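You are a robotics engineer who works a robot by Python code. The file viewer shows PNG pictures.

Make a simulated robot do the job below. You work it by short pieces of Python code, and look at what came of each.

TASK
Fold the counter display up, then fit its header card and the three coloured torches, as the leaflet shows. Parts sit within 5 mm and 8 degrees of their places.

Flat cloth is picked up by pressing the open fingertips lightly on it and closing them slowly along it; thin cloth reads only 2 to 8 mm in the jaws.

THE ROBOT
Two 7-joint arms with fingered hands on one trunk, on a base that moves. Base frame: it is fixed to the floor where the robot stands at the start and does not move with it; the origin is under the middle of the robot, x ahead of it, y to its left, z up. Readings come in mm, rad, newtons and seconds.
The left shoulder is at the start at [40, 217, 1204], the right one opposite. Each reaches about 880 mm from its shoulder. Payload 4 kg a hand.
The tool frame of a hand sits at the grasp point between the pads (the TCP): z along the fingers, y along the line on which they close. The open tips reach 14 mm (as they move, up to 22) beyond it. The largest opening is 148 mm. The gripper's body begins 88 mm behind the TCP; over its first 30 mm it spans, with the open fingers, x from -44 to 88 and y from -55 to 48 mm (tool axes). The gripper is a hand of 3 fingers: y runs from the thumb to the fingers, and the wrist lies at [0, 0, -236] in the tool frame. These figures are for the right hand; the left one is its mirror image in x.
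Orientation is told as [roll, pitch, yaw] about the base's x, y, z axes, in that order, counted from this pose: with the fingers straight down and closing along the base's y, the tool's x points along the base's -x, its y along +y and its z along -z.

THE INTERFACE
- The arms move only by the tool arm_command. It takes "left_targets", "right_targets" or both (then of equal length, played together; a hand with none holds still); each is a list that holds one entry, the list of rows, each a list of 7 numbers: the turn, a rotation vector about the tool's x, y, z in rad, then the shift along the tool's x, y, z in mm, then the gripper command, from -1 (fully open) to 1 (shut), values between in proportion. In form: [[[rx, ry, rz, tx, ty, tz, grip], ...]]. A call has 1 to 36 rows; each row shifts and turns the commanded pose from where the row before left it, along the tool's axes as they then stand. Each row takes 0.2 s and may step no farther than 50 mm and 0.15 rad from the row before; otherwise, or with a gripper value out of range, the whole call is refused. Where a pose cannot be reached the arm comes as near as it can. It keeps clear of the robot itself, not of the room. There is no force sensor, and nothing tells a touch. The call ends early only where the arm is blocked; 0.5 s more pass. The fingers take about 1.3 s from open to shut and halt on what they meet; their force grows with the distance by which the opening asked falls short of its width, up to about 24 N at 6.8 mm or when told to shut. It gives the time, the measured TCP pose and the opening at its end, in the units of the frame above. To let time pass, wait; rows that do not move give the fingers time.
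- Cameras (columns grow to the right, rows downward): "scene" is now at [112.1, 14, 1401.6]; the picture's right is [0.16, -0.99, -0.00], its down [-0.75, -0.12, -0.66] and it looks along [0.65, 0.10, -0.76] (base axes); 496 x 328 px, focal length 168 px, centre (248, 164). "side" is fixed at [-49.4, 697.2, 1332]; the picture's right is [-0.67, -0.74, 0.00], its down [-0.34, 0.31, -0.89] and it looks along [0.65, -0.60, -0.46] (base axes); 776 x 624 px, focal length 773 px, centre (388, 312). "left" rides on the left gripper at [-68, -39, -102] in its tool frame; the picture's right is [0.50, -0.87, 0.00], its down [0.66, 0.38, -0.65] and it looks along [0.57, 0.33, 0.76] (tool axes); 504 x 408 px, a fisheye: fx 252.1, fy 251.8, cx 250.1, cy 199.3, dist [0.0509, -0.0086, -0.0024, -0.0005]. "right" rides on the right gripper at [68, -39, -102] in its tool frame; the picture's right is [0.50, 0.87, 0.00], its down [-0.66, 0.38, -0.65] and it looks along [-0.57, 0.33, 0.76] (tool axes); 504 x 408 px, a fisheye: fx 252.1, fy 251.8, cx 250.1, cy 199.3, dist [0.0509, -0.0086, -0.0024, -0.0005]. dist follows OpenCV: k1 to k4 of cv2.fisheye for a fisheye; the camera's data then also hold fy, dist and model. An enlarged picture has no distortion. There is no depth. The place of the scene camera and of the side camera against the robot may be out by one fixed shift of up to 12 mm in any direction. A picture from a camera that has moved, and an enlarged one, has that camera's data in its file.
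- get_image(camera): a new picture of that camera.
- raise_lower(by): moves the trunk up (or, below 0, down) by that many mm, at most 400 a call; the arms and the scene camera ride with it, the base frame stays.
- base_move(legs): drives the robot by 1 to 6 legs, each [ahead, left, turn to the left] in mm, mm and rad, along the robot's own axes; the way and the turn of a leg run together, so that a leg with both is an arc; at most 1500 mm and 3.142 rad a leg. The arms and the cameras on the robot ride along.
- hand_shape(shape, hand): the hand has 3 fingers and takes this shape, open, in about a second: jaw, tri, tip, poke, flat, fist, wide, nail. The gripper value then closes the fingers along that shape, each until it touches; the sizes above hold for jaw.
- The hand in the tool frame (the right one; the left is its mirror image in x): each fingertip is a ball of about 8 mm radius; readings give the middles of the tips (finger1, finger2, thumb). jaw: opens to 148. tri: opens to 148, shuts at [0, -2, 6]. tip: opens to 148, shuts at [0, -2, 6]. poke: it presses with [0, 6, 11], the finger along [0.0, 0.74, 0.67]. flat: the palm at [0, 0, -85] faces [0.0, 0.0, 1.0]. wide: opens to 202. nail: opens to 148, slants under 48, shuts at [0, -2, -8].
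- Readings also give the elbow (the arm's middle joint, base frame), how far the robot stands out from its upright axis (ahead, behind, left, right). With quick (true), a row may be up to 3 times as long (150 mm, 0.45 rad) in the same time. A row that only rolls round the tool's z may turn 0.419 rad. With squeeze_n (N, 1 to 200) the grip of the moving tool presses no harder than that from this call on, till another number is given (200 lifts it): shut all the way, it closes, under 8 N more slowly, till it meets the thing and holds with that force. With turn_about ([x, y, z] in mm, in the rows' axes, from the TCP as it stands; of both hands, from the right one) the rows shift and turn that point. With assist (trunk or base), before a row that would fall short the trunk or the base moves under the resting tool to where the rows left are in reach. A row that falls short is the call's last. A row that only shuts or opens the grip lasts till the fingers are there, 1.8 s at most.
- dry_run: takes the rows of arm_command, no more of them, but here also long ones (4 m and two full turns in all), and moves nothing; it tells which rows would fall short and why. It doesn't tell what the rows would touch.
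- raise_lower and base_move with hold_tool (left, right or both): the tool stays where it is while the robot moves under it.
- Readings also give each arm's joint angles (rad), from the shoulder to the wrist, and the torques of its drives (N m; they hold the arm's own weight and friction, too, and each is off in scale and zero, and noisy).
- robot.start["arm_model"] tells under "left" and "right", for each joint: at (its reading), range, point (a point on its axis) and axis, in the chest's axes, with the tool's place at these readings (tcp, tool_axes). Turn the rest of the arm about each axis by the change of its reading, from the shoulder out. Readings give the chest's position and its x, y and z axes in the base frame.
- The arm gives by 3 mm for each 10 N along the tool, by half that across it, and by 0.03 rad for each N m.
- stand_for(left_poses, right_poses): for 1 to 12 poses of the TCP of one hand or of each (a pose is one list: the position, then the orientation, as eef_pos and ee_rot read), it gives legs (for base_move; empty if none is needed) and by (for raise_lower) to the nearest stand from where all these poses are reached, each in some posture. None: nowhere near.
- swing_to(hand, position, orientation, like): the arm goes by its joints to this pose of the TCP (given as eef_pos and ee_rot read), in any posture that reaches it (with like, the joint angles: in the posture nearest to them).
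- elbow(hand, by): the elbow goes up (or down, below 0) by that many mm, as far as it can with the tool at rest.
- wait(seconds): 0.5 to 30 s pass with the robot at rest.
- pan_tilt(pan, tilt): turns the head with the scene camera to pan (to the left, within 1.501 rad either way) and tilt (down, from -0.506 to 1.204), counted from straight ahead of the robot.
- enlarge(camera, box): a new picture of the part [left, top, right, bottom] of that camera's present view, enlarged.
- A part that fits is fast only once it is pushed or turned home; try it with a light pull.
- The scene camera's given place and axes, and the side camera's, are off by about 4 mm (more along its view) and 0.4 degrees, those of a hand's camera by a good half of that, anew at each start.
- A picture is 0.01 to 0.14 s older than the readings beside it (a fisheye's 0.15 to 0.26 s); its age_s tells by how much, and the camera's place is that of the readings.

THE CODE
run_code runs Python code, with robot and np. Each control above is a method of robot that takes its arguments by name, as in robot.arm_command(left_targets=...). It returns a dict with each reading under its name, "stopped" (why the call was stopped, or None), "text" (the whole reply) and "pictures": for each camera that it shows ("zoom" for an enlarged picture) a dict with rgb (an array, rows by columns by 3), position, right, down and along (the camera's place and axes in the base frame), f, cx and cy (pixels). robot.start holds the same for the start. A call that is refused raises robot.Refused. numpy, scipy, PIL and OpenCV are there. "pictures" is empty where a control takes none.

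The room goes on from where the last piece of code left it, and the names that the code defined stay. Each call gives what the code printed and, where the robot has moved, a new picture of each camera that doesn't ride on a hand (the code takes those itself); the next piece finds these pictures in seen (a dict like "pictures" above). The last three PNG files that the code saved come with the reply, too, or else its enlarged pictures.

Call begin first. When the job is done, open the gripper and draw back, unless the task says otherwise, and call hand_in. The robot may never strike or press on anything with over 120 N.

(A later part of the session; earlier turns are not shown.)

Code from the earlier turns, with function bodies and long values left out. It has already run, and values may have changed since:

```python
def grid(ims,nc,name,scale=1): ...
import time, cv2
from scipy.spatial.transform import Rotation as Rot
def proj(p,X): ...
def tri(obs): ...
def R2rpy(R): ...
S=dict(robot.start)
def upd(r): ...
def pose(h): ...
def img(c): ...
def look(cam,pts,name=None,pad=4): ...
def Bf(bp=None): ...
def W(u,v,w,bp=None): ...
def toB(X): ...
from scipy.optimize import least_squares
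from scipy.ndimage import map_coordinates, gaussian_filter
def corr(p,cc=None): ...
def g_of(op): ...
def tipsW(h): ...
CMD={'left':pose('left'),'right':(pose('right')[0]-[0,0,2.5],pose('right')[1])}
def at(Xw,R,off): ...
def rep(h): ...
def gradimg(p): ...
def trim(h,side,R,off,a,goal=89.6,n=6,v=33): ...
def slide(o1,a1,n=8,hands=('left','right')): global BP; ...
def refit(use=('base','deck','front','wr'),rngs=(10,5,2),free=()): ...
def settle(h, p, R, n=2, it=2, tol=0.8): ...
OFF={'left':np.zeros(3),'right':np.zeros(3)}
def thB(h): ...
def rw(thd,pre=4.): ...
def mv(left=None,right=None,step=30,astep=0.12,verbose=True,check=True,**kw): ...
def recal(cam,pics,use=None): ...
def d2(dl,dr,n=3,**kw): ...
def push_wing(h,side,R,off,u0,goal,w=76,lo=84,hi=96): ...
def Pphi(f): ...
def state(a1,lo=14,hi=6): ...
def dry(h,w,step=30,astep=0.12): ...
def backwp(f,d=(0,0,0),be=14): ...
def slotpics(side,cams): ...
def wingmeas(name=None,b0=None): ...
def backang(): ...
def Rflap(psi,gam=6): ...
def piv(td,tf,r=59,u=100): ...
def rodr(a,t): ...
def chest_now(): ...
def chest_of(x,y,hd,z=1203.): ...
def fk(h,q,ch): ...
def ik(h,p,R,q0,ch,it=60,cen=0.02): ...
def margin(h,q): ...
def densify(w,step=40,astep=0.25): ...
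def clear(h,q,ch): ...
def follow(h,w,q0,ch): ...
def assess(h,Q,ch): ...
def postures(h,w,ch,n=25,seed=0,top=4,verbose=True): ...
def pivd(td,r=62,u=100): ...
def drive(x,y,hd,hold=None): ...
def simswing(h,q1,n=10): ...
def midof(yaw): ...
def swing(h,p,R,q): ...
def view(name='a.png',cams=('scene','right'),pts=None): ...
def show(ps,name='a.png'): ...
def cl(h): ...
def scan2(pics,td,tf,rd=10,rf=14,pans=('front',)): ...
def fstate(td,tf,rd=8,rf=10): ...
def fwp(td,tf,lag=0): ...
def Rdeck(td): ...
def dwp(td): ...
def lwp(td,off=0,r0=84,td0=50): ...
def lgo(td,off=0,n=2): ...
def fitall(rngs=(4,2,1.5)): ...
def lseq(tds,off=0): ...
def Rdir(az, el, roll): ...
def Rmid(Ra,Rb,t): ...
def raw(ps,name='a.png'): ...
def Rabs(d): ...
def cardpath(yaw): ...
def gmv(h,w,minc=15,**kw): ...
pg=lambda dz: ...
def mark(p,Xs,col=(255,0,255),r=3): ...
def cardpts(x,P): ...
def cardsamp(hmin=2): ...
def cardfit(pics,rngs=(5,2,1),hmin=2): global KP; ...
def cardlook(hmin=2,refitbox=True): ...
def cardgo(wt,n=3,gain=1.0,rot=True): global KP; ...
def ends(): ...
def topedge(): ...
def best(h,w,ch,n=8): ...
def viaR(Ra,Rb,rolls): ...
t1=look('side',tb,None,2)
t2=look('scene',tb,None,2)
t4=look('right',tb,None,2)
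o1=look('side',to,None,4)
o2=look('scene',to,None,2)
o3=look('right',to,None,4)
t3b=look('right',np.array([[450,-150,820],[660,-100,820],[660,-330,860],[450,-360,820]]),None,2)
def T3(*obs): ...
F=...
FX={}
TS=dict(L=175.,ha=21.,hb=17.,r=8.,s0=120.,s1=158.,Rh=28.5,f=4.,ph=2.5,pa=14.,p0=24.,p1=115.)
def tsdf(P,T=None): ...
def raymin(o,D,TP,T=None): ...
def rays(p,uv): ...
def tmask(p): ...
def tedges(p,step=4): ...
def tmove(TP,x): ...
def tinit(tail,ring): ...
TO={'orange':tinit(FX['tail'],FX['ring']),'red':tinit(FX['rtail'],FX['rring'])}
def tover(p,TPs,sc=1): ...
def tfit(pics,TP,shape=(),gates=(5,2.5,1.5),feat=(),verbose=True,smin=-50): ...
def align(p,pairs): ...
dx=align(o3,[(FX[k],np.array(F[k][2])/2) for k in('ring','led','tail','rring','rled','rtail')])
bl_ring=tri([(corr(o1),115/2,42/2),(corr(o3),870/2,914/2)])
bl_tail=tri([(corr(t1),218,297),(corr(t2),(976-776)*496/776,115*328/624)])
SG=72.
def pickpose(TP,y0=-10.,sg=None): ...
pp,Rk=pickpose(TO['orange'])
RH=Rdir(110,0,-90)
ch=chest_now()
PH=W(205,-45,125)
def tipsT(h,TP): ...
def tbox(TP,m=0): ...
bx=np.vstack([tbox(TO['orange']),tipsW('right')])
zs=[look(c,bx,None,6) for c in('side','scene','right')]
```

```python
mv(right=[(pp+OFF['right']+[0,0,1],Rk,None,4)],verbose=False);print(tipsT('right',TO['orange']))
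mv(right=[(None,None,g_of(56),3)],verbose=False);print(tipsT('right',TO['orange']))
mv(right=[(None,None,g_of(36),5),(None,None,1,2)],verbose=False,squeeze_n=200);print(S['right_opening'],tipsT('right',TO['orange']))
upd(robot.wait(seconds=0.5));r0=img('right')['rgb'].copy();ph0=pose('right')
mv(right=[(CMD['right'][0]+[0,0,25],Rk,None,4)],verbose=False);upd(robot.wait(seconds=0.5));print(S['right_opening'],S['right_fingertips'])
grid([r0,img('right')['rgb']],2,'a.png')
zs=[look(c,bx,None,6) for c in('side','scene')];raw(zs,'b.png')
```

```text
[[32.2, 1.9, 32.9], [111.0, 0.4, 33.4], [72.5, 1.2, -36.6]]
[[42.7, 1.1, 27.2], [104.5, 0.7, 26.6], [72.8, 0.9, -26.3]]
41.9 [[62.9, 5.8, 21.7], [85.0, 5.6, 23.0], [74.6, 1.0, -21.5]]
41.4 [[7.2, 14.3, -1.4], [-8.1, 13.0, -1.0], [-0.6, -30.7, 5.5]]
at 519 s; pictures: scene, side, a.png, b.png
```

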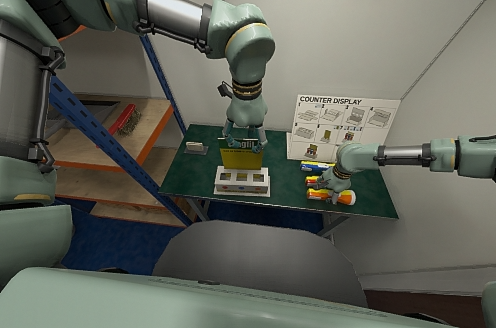

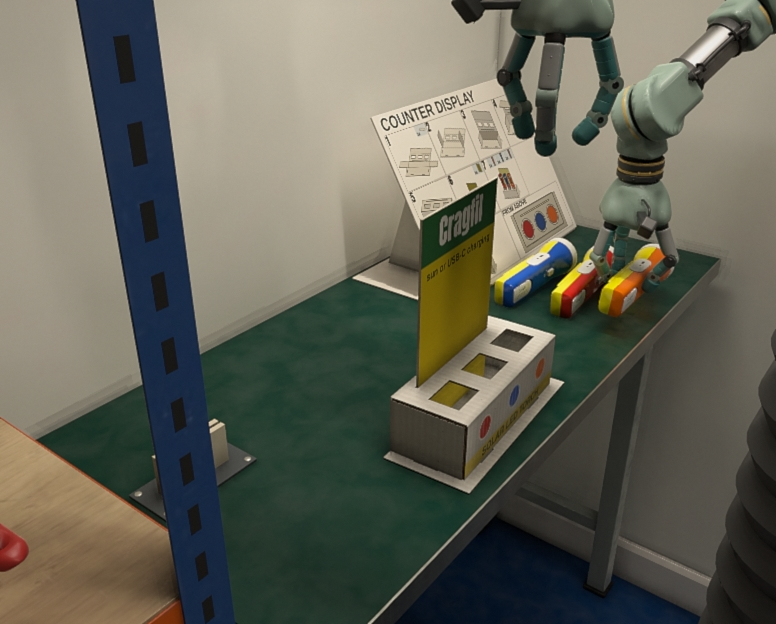

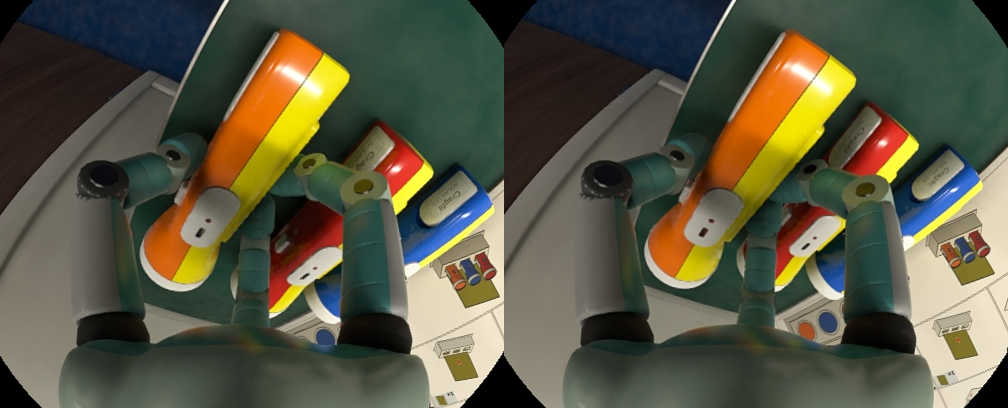

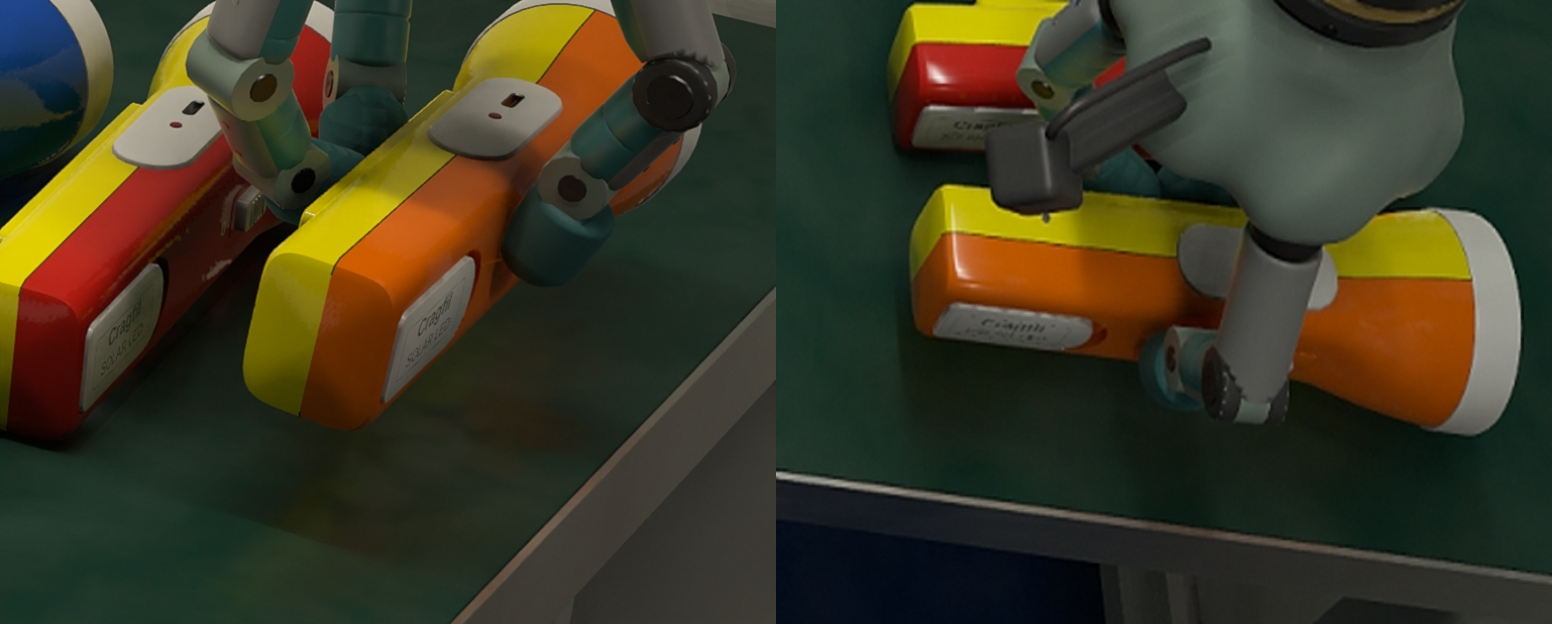

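```python
r1=img('right')['rgb'].copy()
gmv('right',[(pp+[0,0,110],Rk,None,6)])
ims=[r1,img('right')['rgb']]
gmv('right',[(W(270,-75,160),Rmid(Rk,RH,.33),None,9)]);ims.append(img('right')['rgb']);print(S['right_fingertips'])
gmv('right',[(W(230,-60,155),Rmid(Rk,RH,.66),None,9)]);ims.append(img('right')['rgb']);print(S['right_fingertips'])
grid(ims,2,'a.png')
```

```text
right [375.8, -441.7, 1315.6] {'right': 56} [1.7, 0.8, -2.16, 1.92, 1.82, -1.31, 1.48]
right [419.2, -352.7, 1306.2] {} [1.66, 0.52, -2.23, 2.26, 1.25, -1.74, 1.98]
[[6.7, 13.3, -1.4], [-7.6, 12.6, -1.4], [-0.6, -30.7, 5.5]]
right [394.0, -355.9, 1177.9] {'body': 88} [1.25, 0.53, -2.21, 2.28, 0.6, -2.26, 1.74]
[[6.1, 12.9, -1.2], [-6.6, 13.4, -0.7], [-0.6, -30.7, 5.5]]
at 526 s; pictures: scene, side, a.png
```

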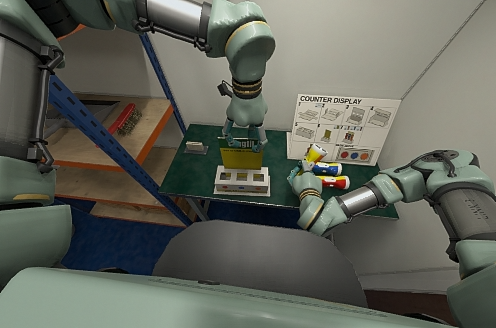

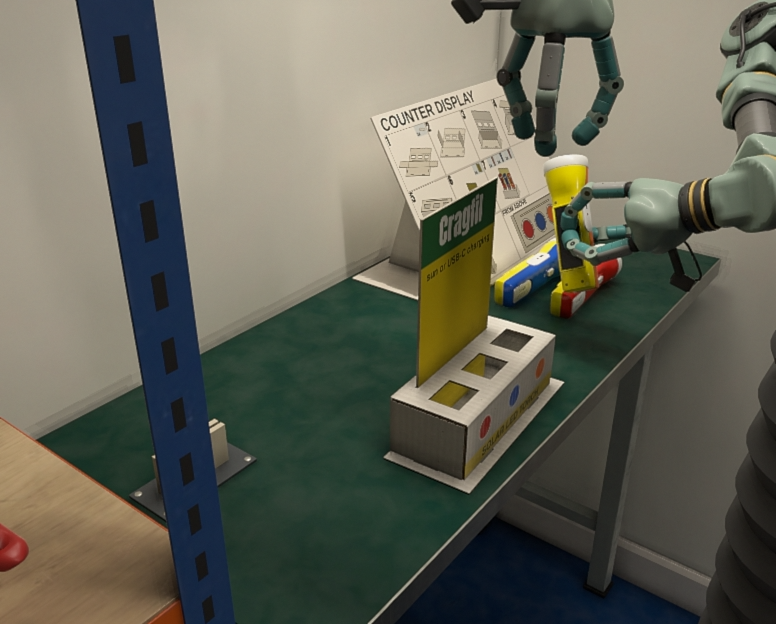

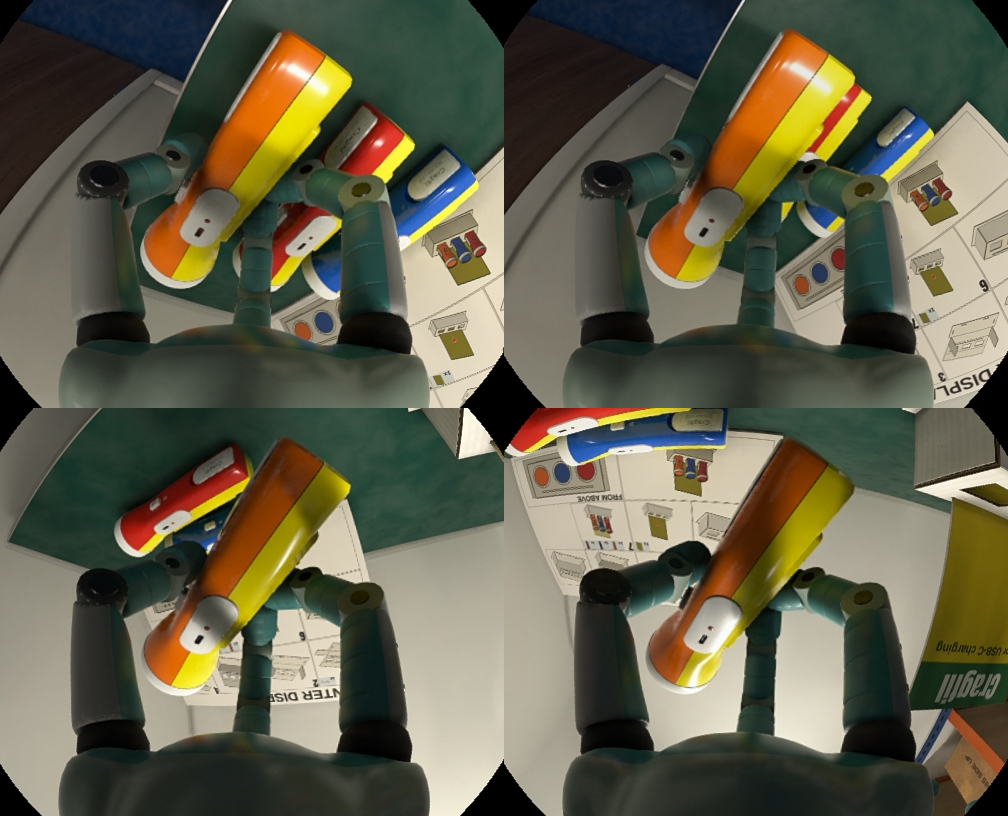

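```python
gmv('right',[(PH+[0,0,10],RH,None,9),(PH,RH,None,2)]);upd(robot.wait(seconds=0.5));print(S['right_fingertips']);rep('right')
# torch in hand frame
Tin=((TO['orange'][0]-ph0[0])@ph0[1],ph0[1].T@TO['orange'][1])
def held(h,T): p,R=pose(h);return p+R@T[0],R@T[1]
TP=held('right',Tin)
def tlook(TP,cams=('side','scene'),m=8): return [look(c,tbox(TP,m),None,2) for c in cams]
zs=tlook(TP,('side','scene','right','left'))
raw([tover(z,[TP]) for z in zs])
```

```text
right [353.7, -401.3, 1126.2] {'right': 102, 'table': 88} [1.05, 0.64, -2.29, 1.88, -0.57, -1.68, 1.21]
[[7.4, 13.7, -1.1], [-6.6, 13.4, -0.7], [-0.6, -30.7, 5.5]]
cmd [205. -45. 125.] B [204.4 -44.  125.2] tipz [117.8 131.8 125.8] [[7.4, 13.7, -1.1], [-6.6, 13.4, -0.7], [-0.6, -30.7, 5.5]] [12.9  1.5  4.3  3.9]
at 529 s; pictures: scene, side, a.png
```

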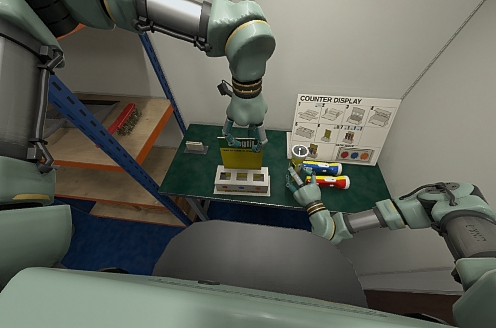

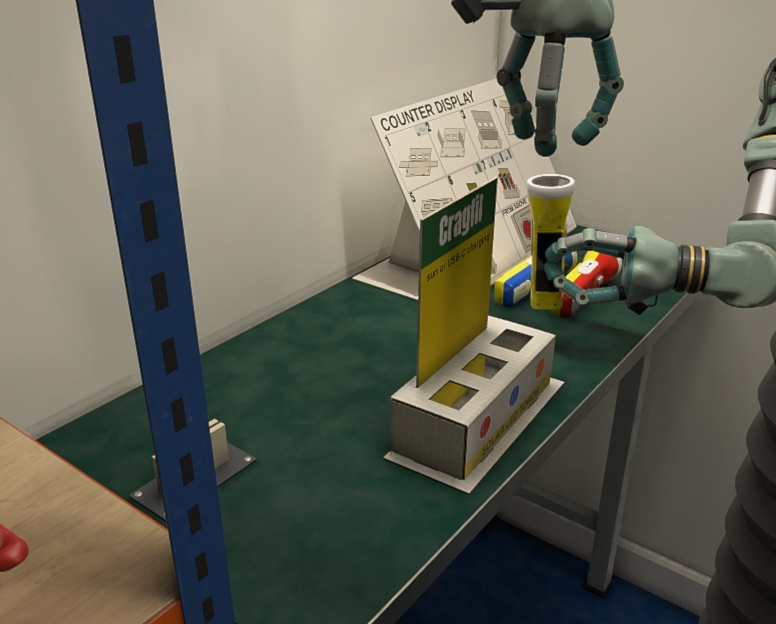

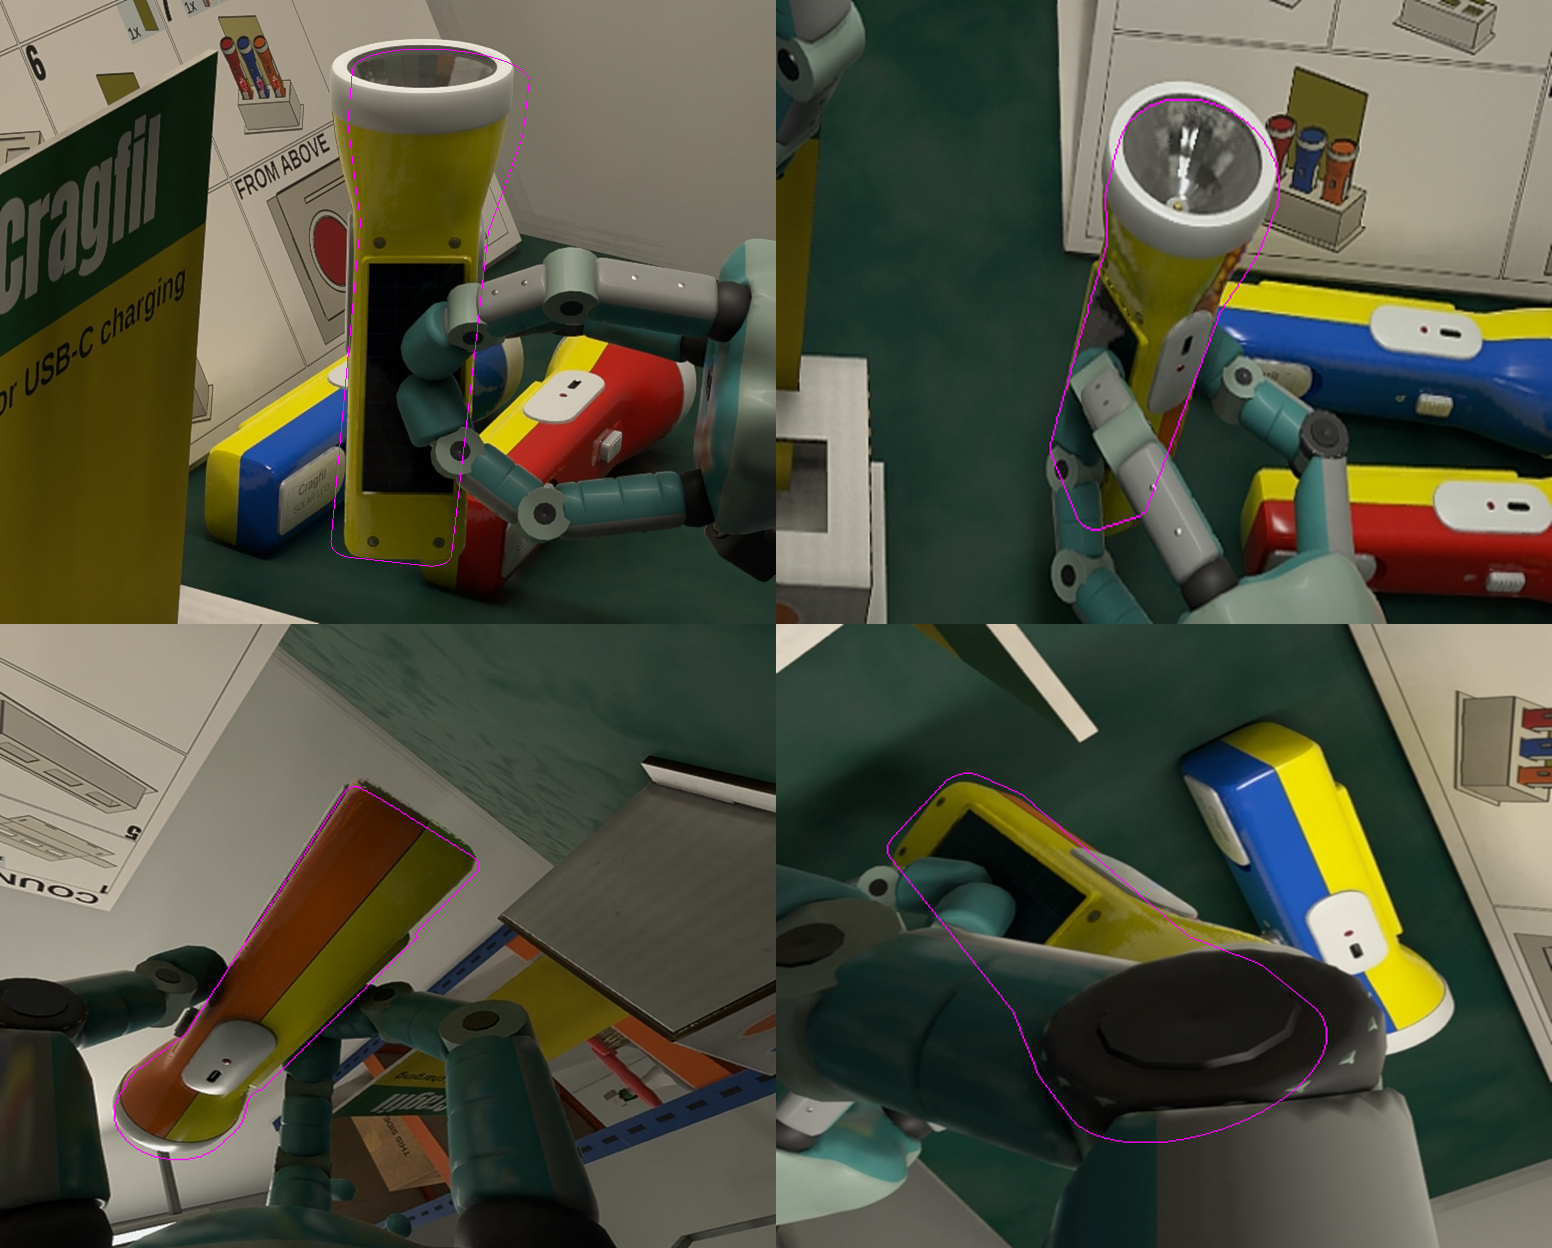

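```python
def tcontour(p,TP,cell=4,step=6):
    h,w=p['rgb'].shape[:2];g=np.stack(np.meshgrid(np.arange(0,w,cell)+cell/2,np.arange(0,h,cell)+cell/2),-1)
    o,D=rays(p,g.reshape(-1,2));ol=(o-TP[0])@TP[1];Dl=D@TP[1]
    # distance of ray to axis, to skip far rays
    nrm=np.cross(Dl,[1,0,0]);near=np.abs(nrm@ol)/np.maximum(1e-6,np.linalg.norm(nrm,axis=1))<40
    d=np.full(len(D),12.);d[near]=np.minimum(12,raymin(o,D[near],TP)[0])
    d=cv2.resize(d.reshape(g.shape[:2]),None,fx=cell,fy=cell,interpolation=cv2.INTER_LINEAR)[:h,:w]
    cs,_=cv2.findContours((d<0).astype(np.uint8),cv2.RETR_LIST,cv2.CHAIN_APPROX_NONE)
    if not cs: return np.zeros((0,2)),np.zeros((0,2))
    c=np.vstack([c[:,0] for c in cs])[::step];gy,gx=np.gradient(gaussian_filter(d,2));n=np.c_[gx[c[:,1],c[:,0]],gy[c[:,1],c[:,0]]];n/=np.linalg.norm(n,axis=1)[:,None]+1e-9
    return c+0.5,n
def esearch(p,uv,n,Lpx,thr=2.5):
    im=p.setdefault('_g',gaussian_filter(np.sqrt(p['rgb'].astype(float))*16,(0.8,0.8,0)));h,w=im.shape[:2]
    s=np.arange(-Lpx,Lpx+.01,.5);t=np.c_[n[:,1],-n[:,0]]
    pp=uv[:,None,None]+s[None,:,None,None]*n[:,None,None]+np.array([-3,0,3.])[None,None,:,None]*t[:,None,None]
    ok=(pp[...,0].min((1,2))>2)&(pp[...,1].min((1,2))>2)&(pp[...,0].max((1,2))<w-2)&(pp[...,1].max((1,2))<h-2)
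    v=np.stack([map_coordinates(im[...,c],[pp[...,1]-.5,pp[...,0]-.5],order=1).mean(2) for c in range(3)],-1)
    d=np.linalg.norm(gaussian_filter(np.gradient(v,axis=1),(0,1.5,0)),axis=-1);k=d.argmax(1)
    ok&=(k>1)&(k<len(s)-2)&(d.max(1)>thr)
    return (uv+s[k][:,None]*n)[ok],ok
def circ(s,r,n=60):
    th=np.linspace(0,2*np.pi,n,endpoint=False);return np.c_[np.full(n,s),r*np.cos(th),r*np.sin(th)],np.c_[np.zeros(n),-np.sin(th),np.cos(th)]
def curves(p,TP,lens=True):
    # marked lines: lens rim, ring's lower edge, seam
    o=(corr(p)['position']-TP[0])@TP[1];P=[];T=[]
    if lens and o[0]>190: a,b=circ(170,TS.get('ri',22.5));P.append(a);T.append(b)
    a,b=circ(158.3,27.2);m=((o-a)[:,1:]*a[:,1:]).sum(1)/27/np.linalg.norm(o-a,axis=1)>0.3;P.append(a[m]);T.append(b[m])
    for sg in(1,-1):
        ss=np.r_[np.arange(8,70,3.)];a=np.c_[ss,np.full(len(ss),sg*TS['ha']),0*ss];m=sg*(o-a)[:,1]/np.linalg.norm(o-a,axis=1)>0.25
        P.append(a[m]);T.append(np.tile([1.,0,0],(m.sum(),1)))
    return np.vstack(P),np.vstack(T)
def tfit2(pics,TP,gates=(5,2.5,1.2),smin=-50,smax=200,lens=True,verbose=True,prior=0.05,freeri=False):
    for gt in gates:
        D=[];C=[]
        for p in pics:
            q=corr(p);scl=q['f']/np.linalg.norm(TP[0]+TP[1][:,0]*88-q['position']);L=max(3,gt*scl)
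            uv,n=tcontour(p,TP)
            if len(uv):
                e,ok=esearch(p,uv,n,L);o,d=rays(p,e);r,X=raymin(o,d,TP);m=(X[:,0]>smin)&(X[:,0]<smax)
                if m.any(): D.append((o,d[m]))
            P,T=curves(p,TP,lens);m=(P[:,0]>smin)&(P[:,0]<smax);P,T=P[m],T[m]
            if len(P):
                uv=proj(q,TP[0]+P@TP[1].T);t=proj(q,TP[0]+(P+T)@TP[1].T)-uv;n=np.c_[t[:,1],-t[:,0]];n/=np.linalg.norm(n,axis=1)[:,None]
                e,ok=esearch(p,uv,n,min(L,2.2*scl) if gt<4 else L)
                C.append((q,P[ok],e,n[ok],scl))
        def f(x):
            P_=tmove(TP,x)
            return np.concatenate([raymin(o,d,P_)[0] for o,d in D]+[((proj(q,P_[0]+P@P_[1].T)-e)*n).sum(1)/scl for q,P,e,n,scl in C if len(P)]+[x*prior])
        s=least_squares(f,np.zeros(6),loss='cauchy',f_scale=gt/4,max_nfev=10,jac=lambda x:np.stack([(f(x+0.05*e)-f(x-0.05*e))/0.1 for e in np.eye(6)],1))
        TP=tmove(TP,s.x)
    if verbose: print([len(d) for o,d in D],[len(c[1]) for c in C],'med',np.median(np.abs(s.fun)).round(2),tdesc(TP))
    return TP
def tdesc(TP):
    M=Bf().T@TP[1]
    return 'tail %s head %s lean(u,v) %s switch az %.1f'%(toB(TP[0]).round(1).tolist(),toB(TP[0]+170*TP[1][:,0]).round(1).tolist(),np.degrees(np.arcsin(M[:2,0])).round(1).tolist(),np.degrees(np.arctan2(-M[1,2],-M[0,2])))
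def tover2(p,TP):
    im=p['rgb'].copy();uv,n=tcontour(p,TP,step=4);P,T=curves(p,TP)
    for u,v in np.vstack([uv,proj(corr(p),TP[0]+P@TP[1].T)]): cv2.circle(im,(int(u),int(v)),1,(255,0,255),-1)
    return {**p,'rgb':im}
hc,e=tri([(corr(zs[0]),422,67),(corr(zs[1]),416*496/776,158*328/624)]);print(toB(hc),e,tdesc(TP))
piv_=TP[0]+TP[1][:,0]*72;s1=(hc-piv_)/np.linalg.norm(hc-piv_);Rr=Rot.from_rotvec(np.cross(TP[1][:,0],s1)).as_matrix();TP=(hc-s1*170,Rr@TP[1])
TP=tfit2(zs[:2],TP,gates=(3,2,1.2))
raw([tover2(z,TP) for z in zs])
```

```text
[209.3 -29.7 223. ] [1.0, 1.0] tail [210.5, -34.7, 51.3] head [211.0, -34.8, 221.3] lean(u,v) [0.2, -0.0] switch az 19.6
[145, 63] [26, 39] med 0.24 tail [211.3, -39.1, 53.3] head [210.4, -27.5, 222.9] lean(u,v) [-0.3, 3.9] switch az 22.4
at 529 s; pictures: a.png
```

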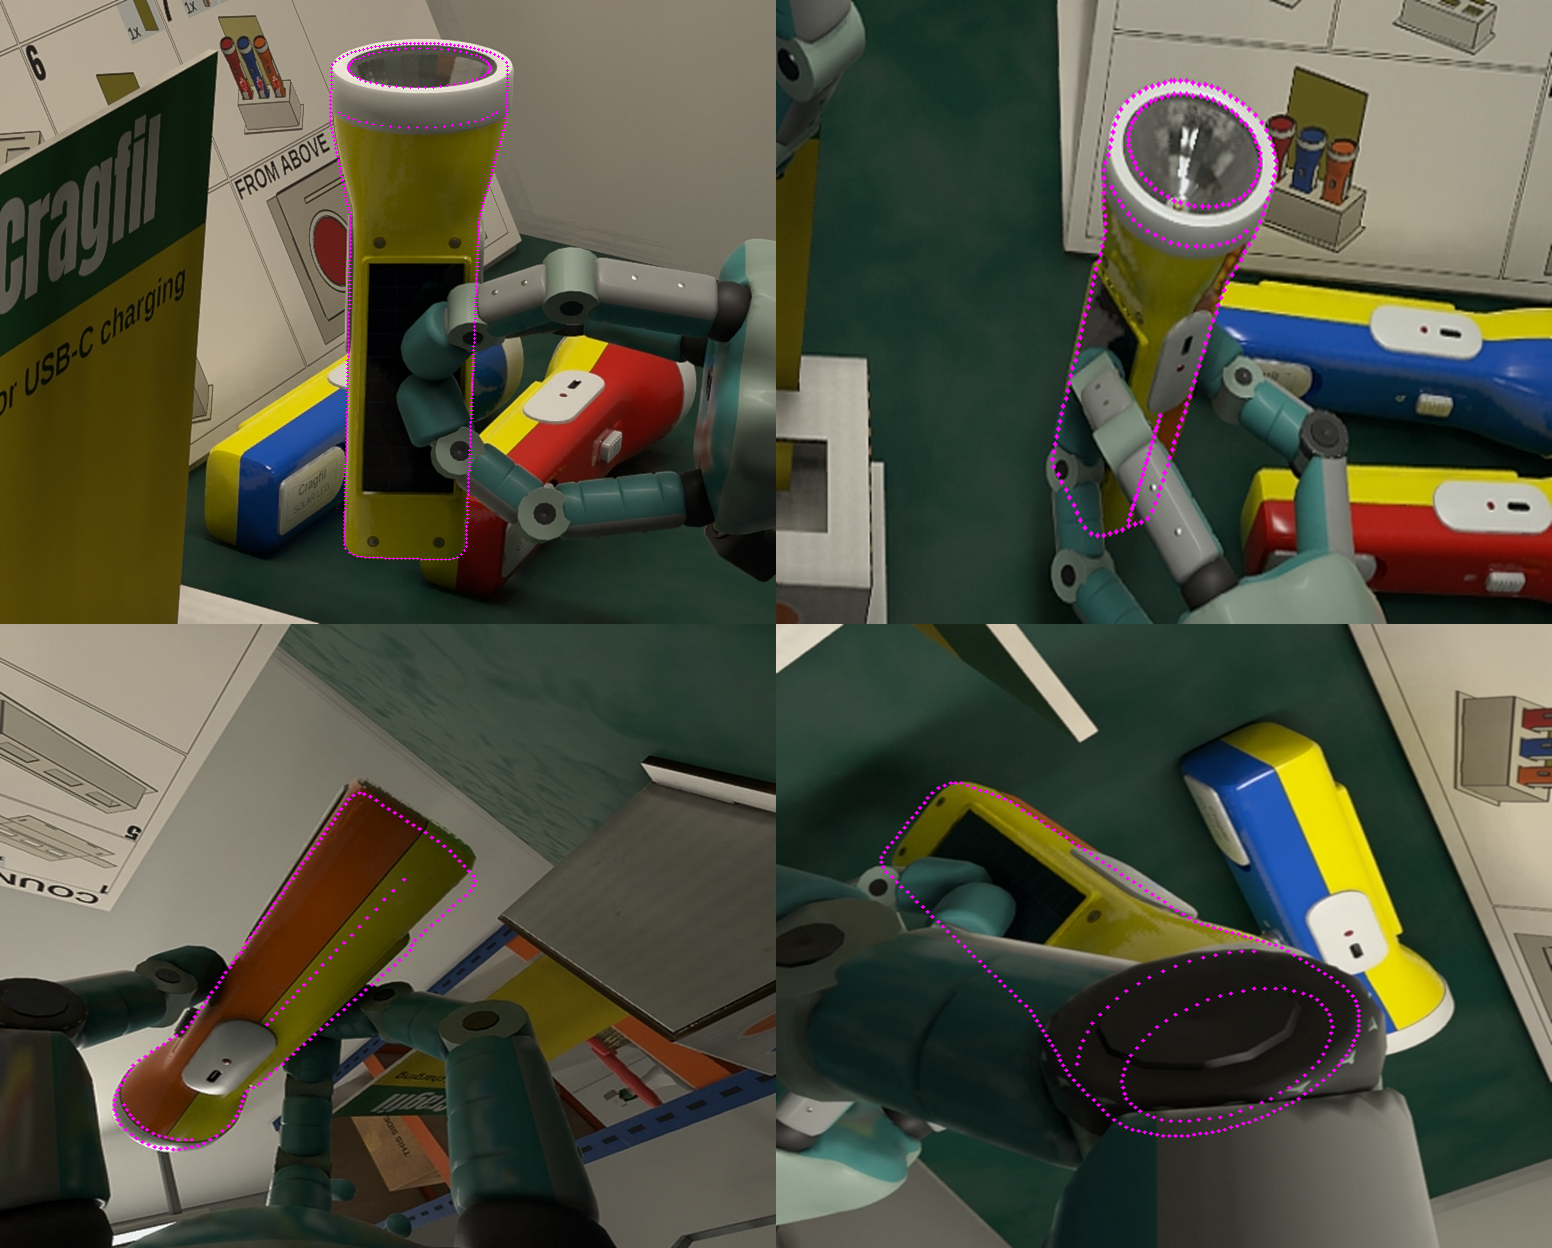

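```python
TS.update(ri=23.4,Rh=28.5,s1=155.,L=170.5)
def inhand(h,TP): p,R=pose(h);return (TP[0]-p)@R,R.T@TP[1]
Tin=inhand('right',TP)
def straighten(TP):
    rv=np.cross(TP[1][:,0],[0,0,1.]);return Rot.from_rotvec(rv).as_matrix()
mv(right=[(None,straighten(TP)@CMD['right'][1],None,3)],verbose=False)
TP=held('right',Tin);print(tdesc(TP))
TILT=13;SH=157.5
def headpose(TP,up=0):
    s,a,b=TP[1].T;c,sn=np.cos(np.radians(TILT)),np.sin(np.radians(TILT))
    y=b*c+s*sn;z=-s*c+b*sn;R=np.stack([np.cross(y,z),y,z],1);U_,_,V_=np.linalg.svd(R);R=U_@V_
    return at(TP[0]+s*(SH+up),R,[0,0,5.7]),R
pl,Rl=headpose(TP);print(toB(pl),(Bf().T@Rl).round(2))
w=[(W(120,-80,335),Rmid(CMD['left'][1],Rl,.5),g_of(86)),(pl+[0,0,70],Rl)]
print(dry('left',w+[(pl,Rl)]))
gmv('left',w)
print(settle('left',pl+[0,0,35],Rl));upd(robot.wait(seconds=0.5))
zs=tlook(TP,('side','scene','left'),20);TP=tfit2(zs[:2],TP,gates=(3,1.5));print(tipsT('left',TP))
raw([mark(tover2(z,TP),tipsW('left')) for z in zs])
```

```text
tail [210.5, -35.7, 52.2] head [210.7, -35.5, 222.2] lean(u,v) [0.1, 0.1] switch az 22.7
[211.9 -35.  215.3] [[ 0.4 -0.9 -0.2]
 [-0.9 -0.4 -0.1]
 [ 0.   0.2 -1. ]]
every row is in reach
Traceback (most recent call last):
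  File "code136", line 17, in <module>
    gmv('left',w)
    ~~~^^^^^^^^^^
  File "code108", line 5, in gmv
    if Q is None: raise RuntimeError('model: no path')
                  ^^^^^^^^^^^^^^^^^^^^^^^^^^^^^^^^^^^^
RuntimeError: model: no path
at 530 s; pictures: scene, side
```

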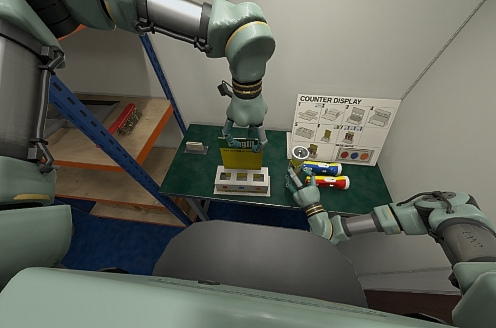

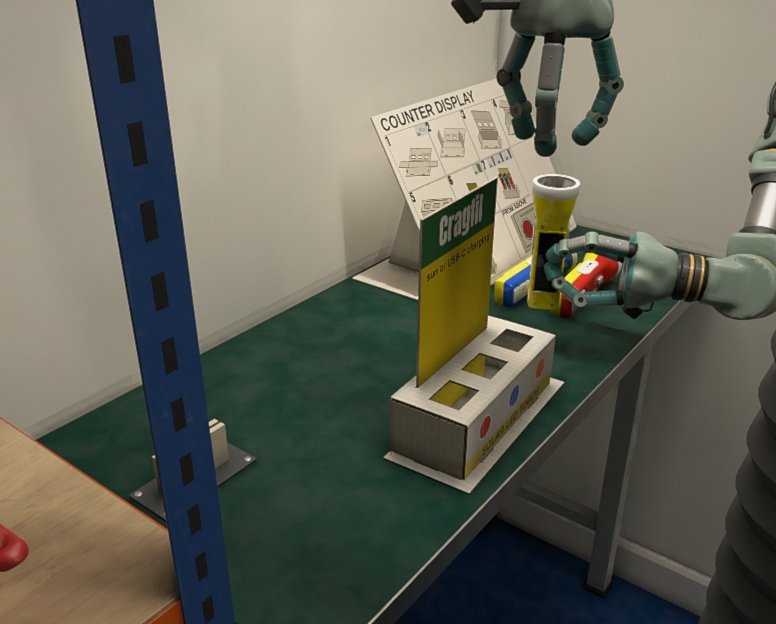

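```python
Rt=Rot.from_rotvec(np.cross(TP[1][:,0],TP[1][:,2])*np.radians(12)).as_matrix()
gmv('right',[(CMD['right'][0]+Bf()@[0,-8,0],Rt@CMD['right'][1],None,4)])
TP=held('right',Tin);print(tdesc(TP))
pl,Rl=headpose(TP);print(toB(pl),(Bf().T@Rl).round(2))
w=[(W(120,-80,335),Rmid(CMD['left'][1],Rl,.5),g_of(86)),(pl+[0,0,70],Rl)]
gmv('left',w)
print(settle('left',pl+[0,0,42],Rl));upd(robot.wait(seconds=0.5))
zs=tlook(TP,('side','scene','left'),20);TP=tfit2(zs[:2],TP,gates=(3,1.5));print(tipsT('left',TP))
raw([mark(tover2(z,TP),tipsW('left')) for z in zs])
```

```text
right [335.4, -410.2, 1107.3] {'right': 95, 'table': 87} [0.96, 0.66, -2.21, 1.83, -0.7, -1.67, 0.99]
tail [225.4, -38.4, 56.6] head [192.9, -51.7, 222.9] lean(u,v) [-11.0, -4.5] switch az 22.6
[195.4 -50.7 216.4] [[ 0.4 -0.9 -0. ]
 [-0.9 -0.4 -0. ]
 [ 0.   0.  -1. ]]
left [341.8, 157.8, 1395.8] {} [1.89, -0.15, -1.96, 1.27, -1.57, 1.54, -0.28]
[-0.4 -1.9  0.5]
[130, 38] [60, 69] med 0.23 tail [227.0, -37.1, 58.5] head [191.4, -52.9, 224.0] lean(u,v) [-12.1, -5.3] switch az 23.7
[[202.6, -43.8, 13.4], [204.4, 44.1, 15.7], [184.6, 2.2, -58.8]]
at 536 s; pictures: scene, side, a.png
```

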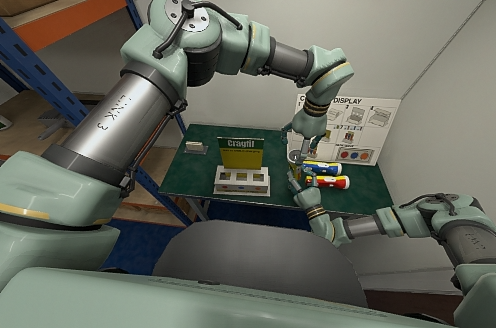

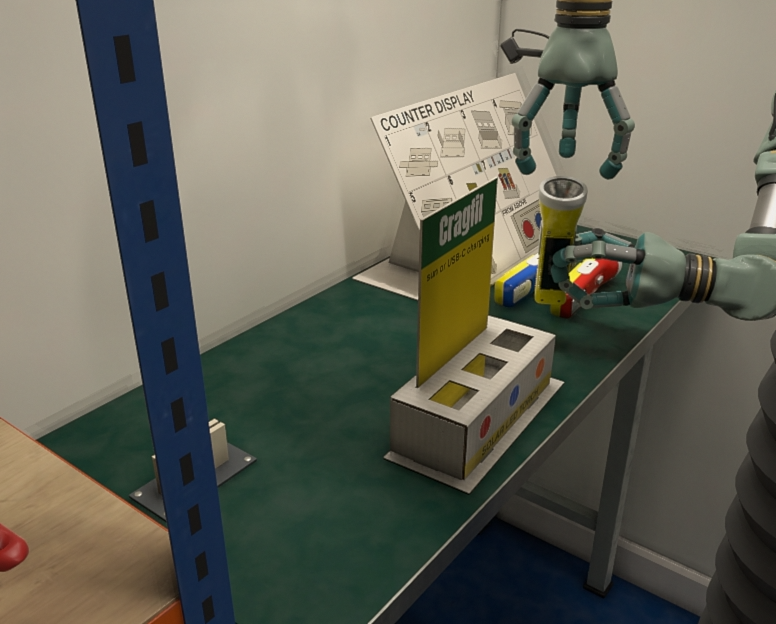

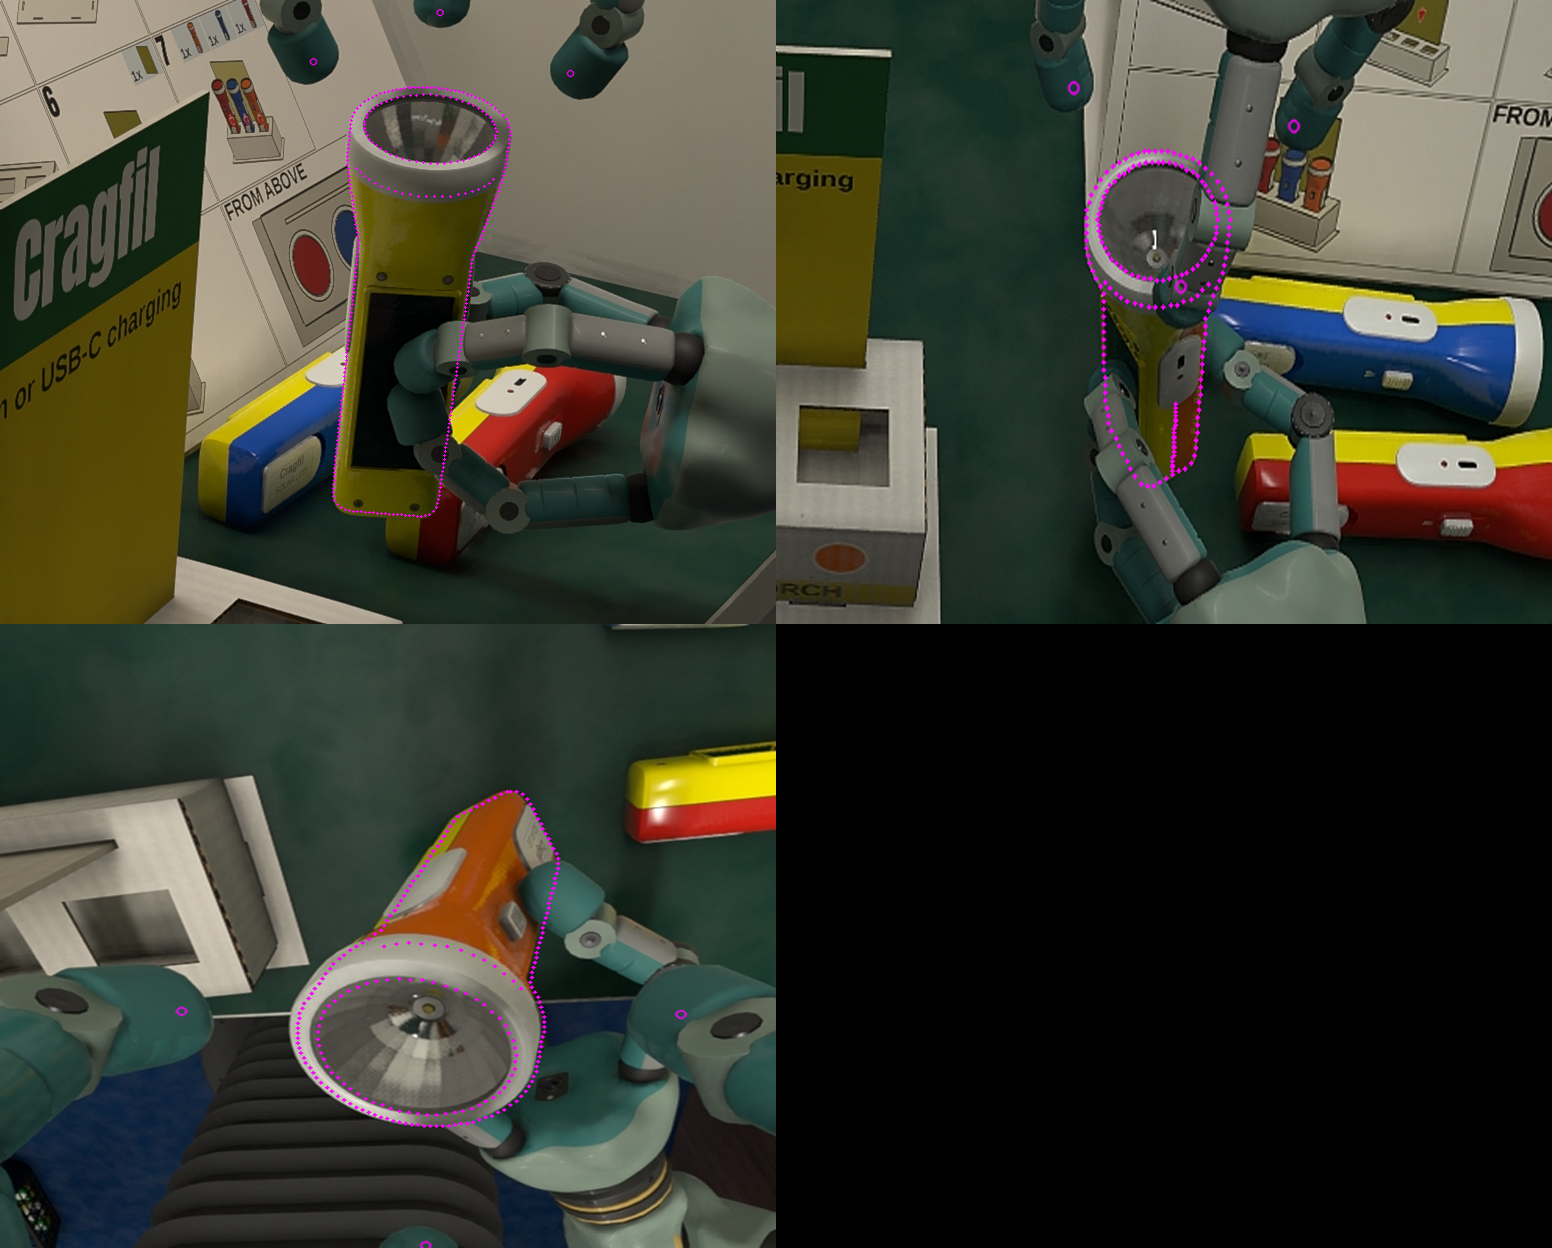

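```python
pl,Rl=headpose(TP)
mv(left=[(pl+[0,0,12]+OFF['left'],Rl,None,3)],verbose=False)
print(settle('left',pl,Rl),tipsT('left',TP))
mv(left=[(None,None,g_of(64),3)],verbose=False);print(tipsT('left',TP))
mv(left=[(None,None,g_of(46),5),(None,None,1,2)],verbose=False,squeeze_n=16);print(S['left_opening'],S['left_fingertips'],tipsT('left',TP))
upd(robot.wait(seconds=0.5))
zs=tlook(TP,('side','scene','left'),20);TP=tfit2(zs[:2],TP,gates=(3,1.5))
raw([mark(tover2(z,TP),tipsW('left')) for z in zs])
```

```text
[ 0.2 -1.   0. ] [[162.7, -43.0, 24.3], [163.7, 44.9, 25.1], [145.8, 1.6, -49.1]]
[[163.0, -31.8, 18.5], [163.0, 33.3, 17.8], [149.1, 0.8, -38.1]]
56.9 [[-30.6, 17.2, 4.8], [28.7, 16.0, 5.0], [0.0, -34.8, 4.9]] [[161.9, -29.6, 17.0], [161.5, 29.7, 15.9], [150.0, 1.1, -33.6]]
[103, 38] [58, 59] med 0.14 tail [226.7, -36.4, 59.0] head [193.0, -53.8, 224.7] lean(u,v) [-11.5, -5.9] switch az 22.7
at 543 s; pictures: scene, side, a.png
```

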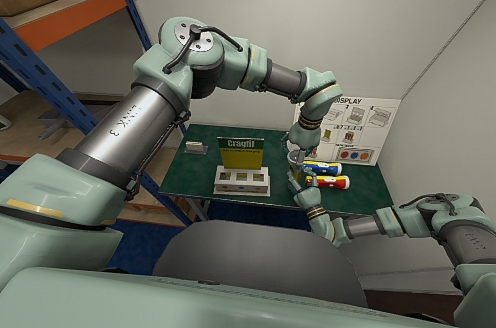

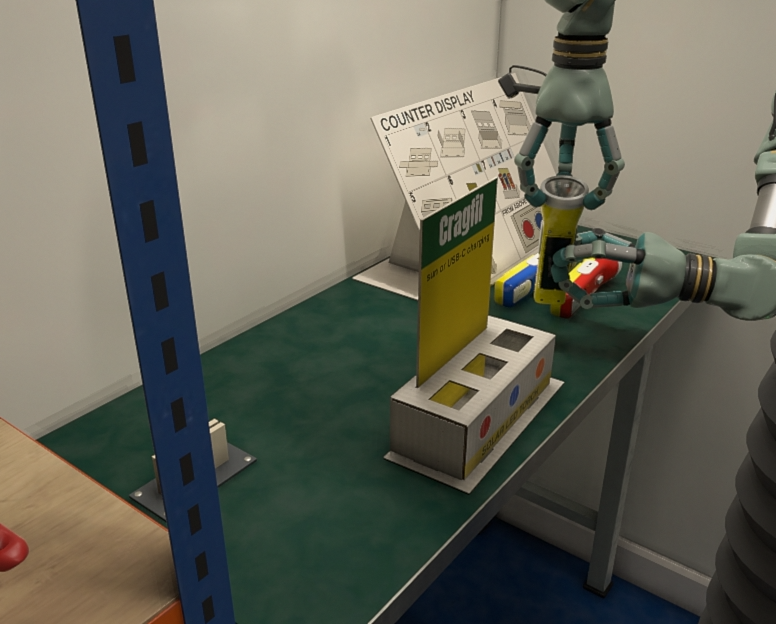

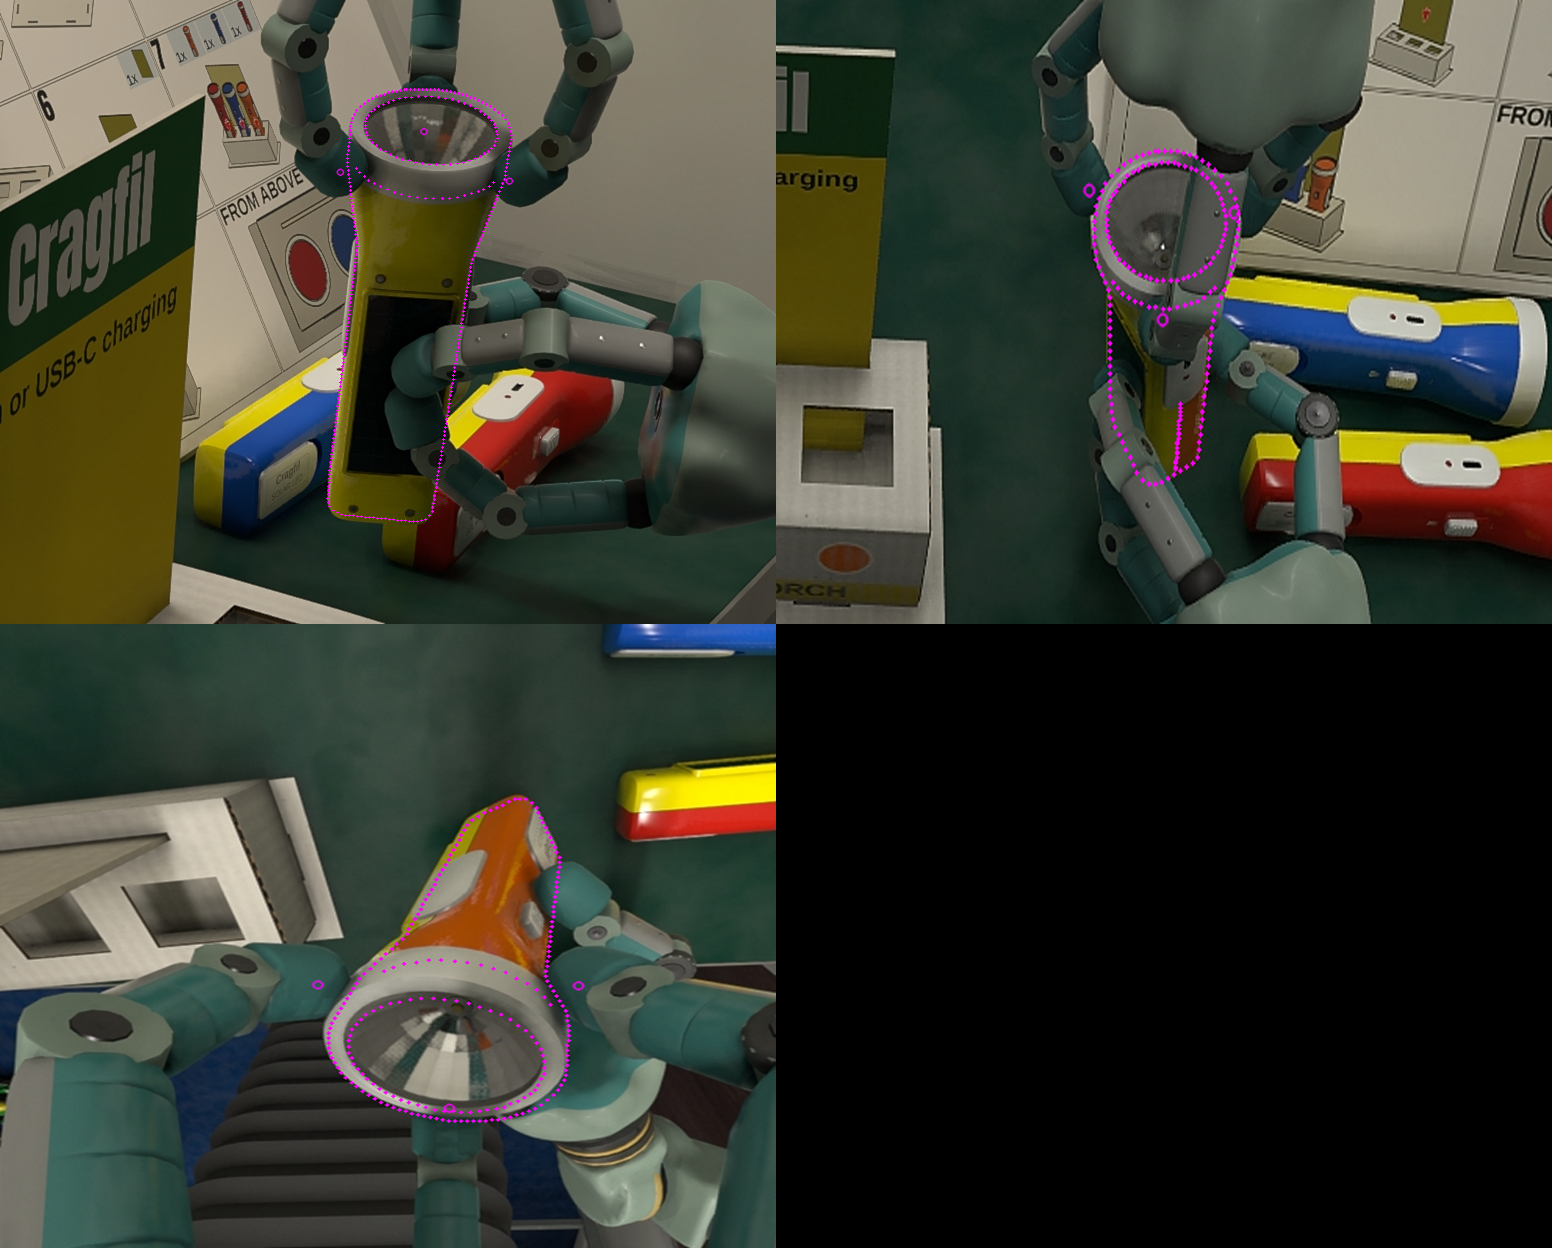

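```python
Tl=inhand('left',TP);l0=img('left')['rgb'].copy()
mv(right=[(None,None,g_of(44),3),(None,None,g_of(60),4),(None,None,g_of(78),2)],verbose=False);print(S['right_fingertips'],tipsT('right',TP))
upd(robot.wait(seconds=0.5));l1=img('left')['rgb'].copy()
pR,RR_=CMD['right'];gmv('right',[(pR-RR_[:,2]*60,RR_,None,4)])
upd(robot.wait(seconds=0.5));print(S['left_fingertips'])
TP=held('left',Tl);zs=tlook(TP,('side','scene','right'),12);TP=tfit2(zs[:2],TP,gates=(4,2,1.2))
raw([tover2(z,TP) for z in zs]);grid([l0,l1,img('left')['rgb']],3,'b.png')
```

```text
[[39.9, 22.8, 5.1], [-39.9, 23.1, 5.5], [0.3, -47.1, 5.2]] [[29.2, -1.4, 33.0], [109.0, 1.8, 33.7], [69.0, 3.6, -36.6]]
right [304.6, -447.8, 1097.5] {'right': 64, 'body': 120} [0.85, 0.76, -2.19, 1.92, -0.81, -1.71, 0.96]
[[-30.6, 17.2, 4.8], [28.7, 16.0, 5.0], [0.0, -34.8, 4.9]]
[128, 48] [59, 63] med 0.19 tail [226.7, -36.5, 59.4] head [193.1, -54.0, 225.1] lean(u,v) [-11.4, -5.9] switch az 21.5
at 549 s; pictures: scene, side, a.png, b.png
```

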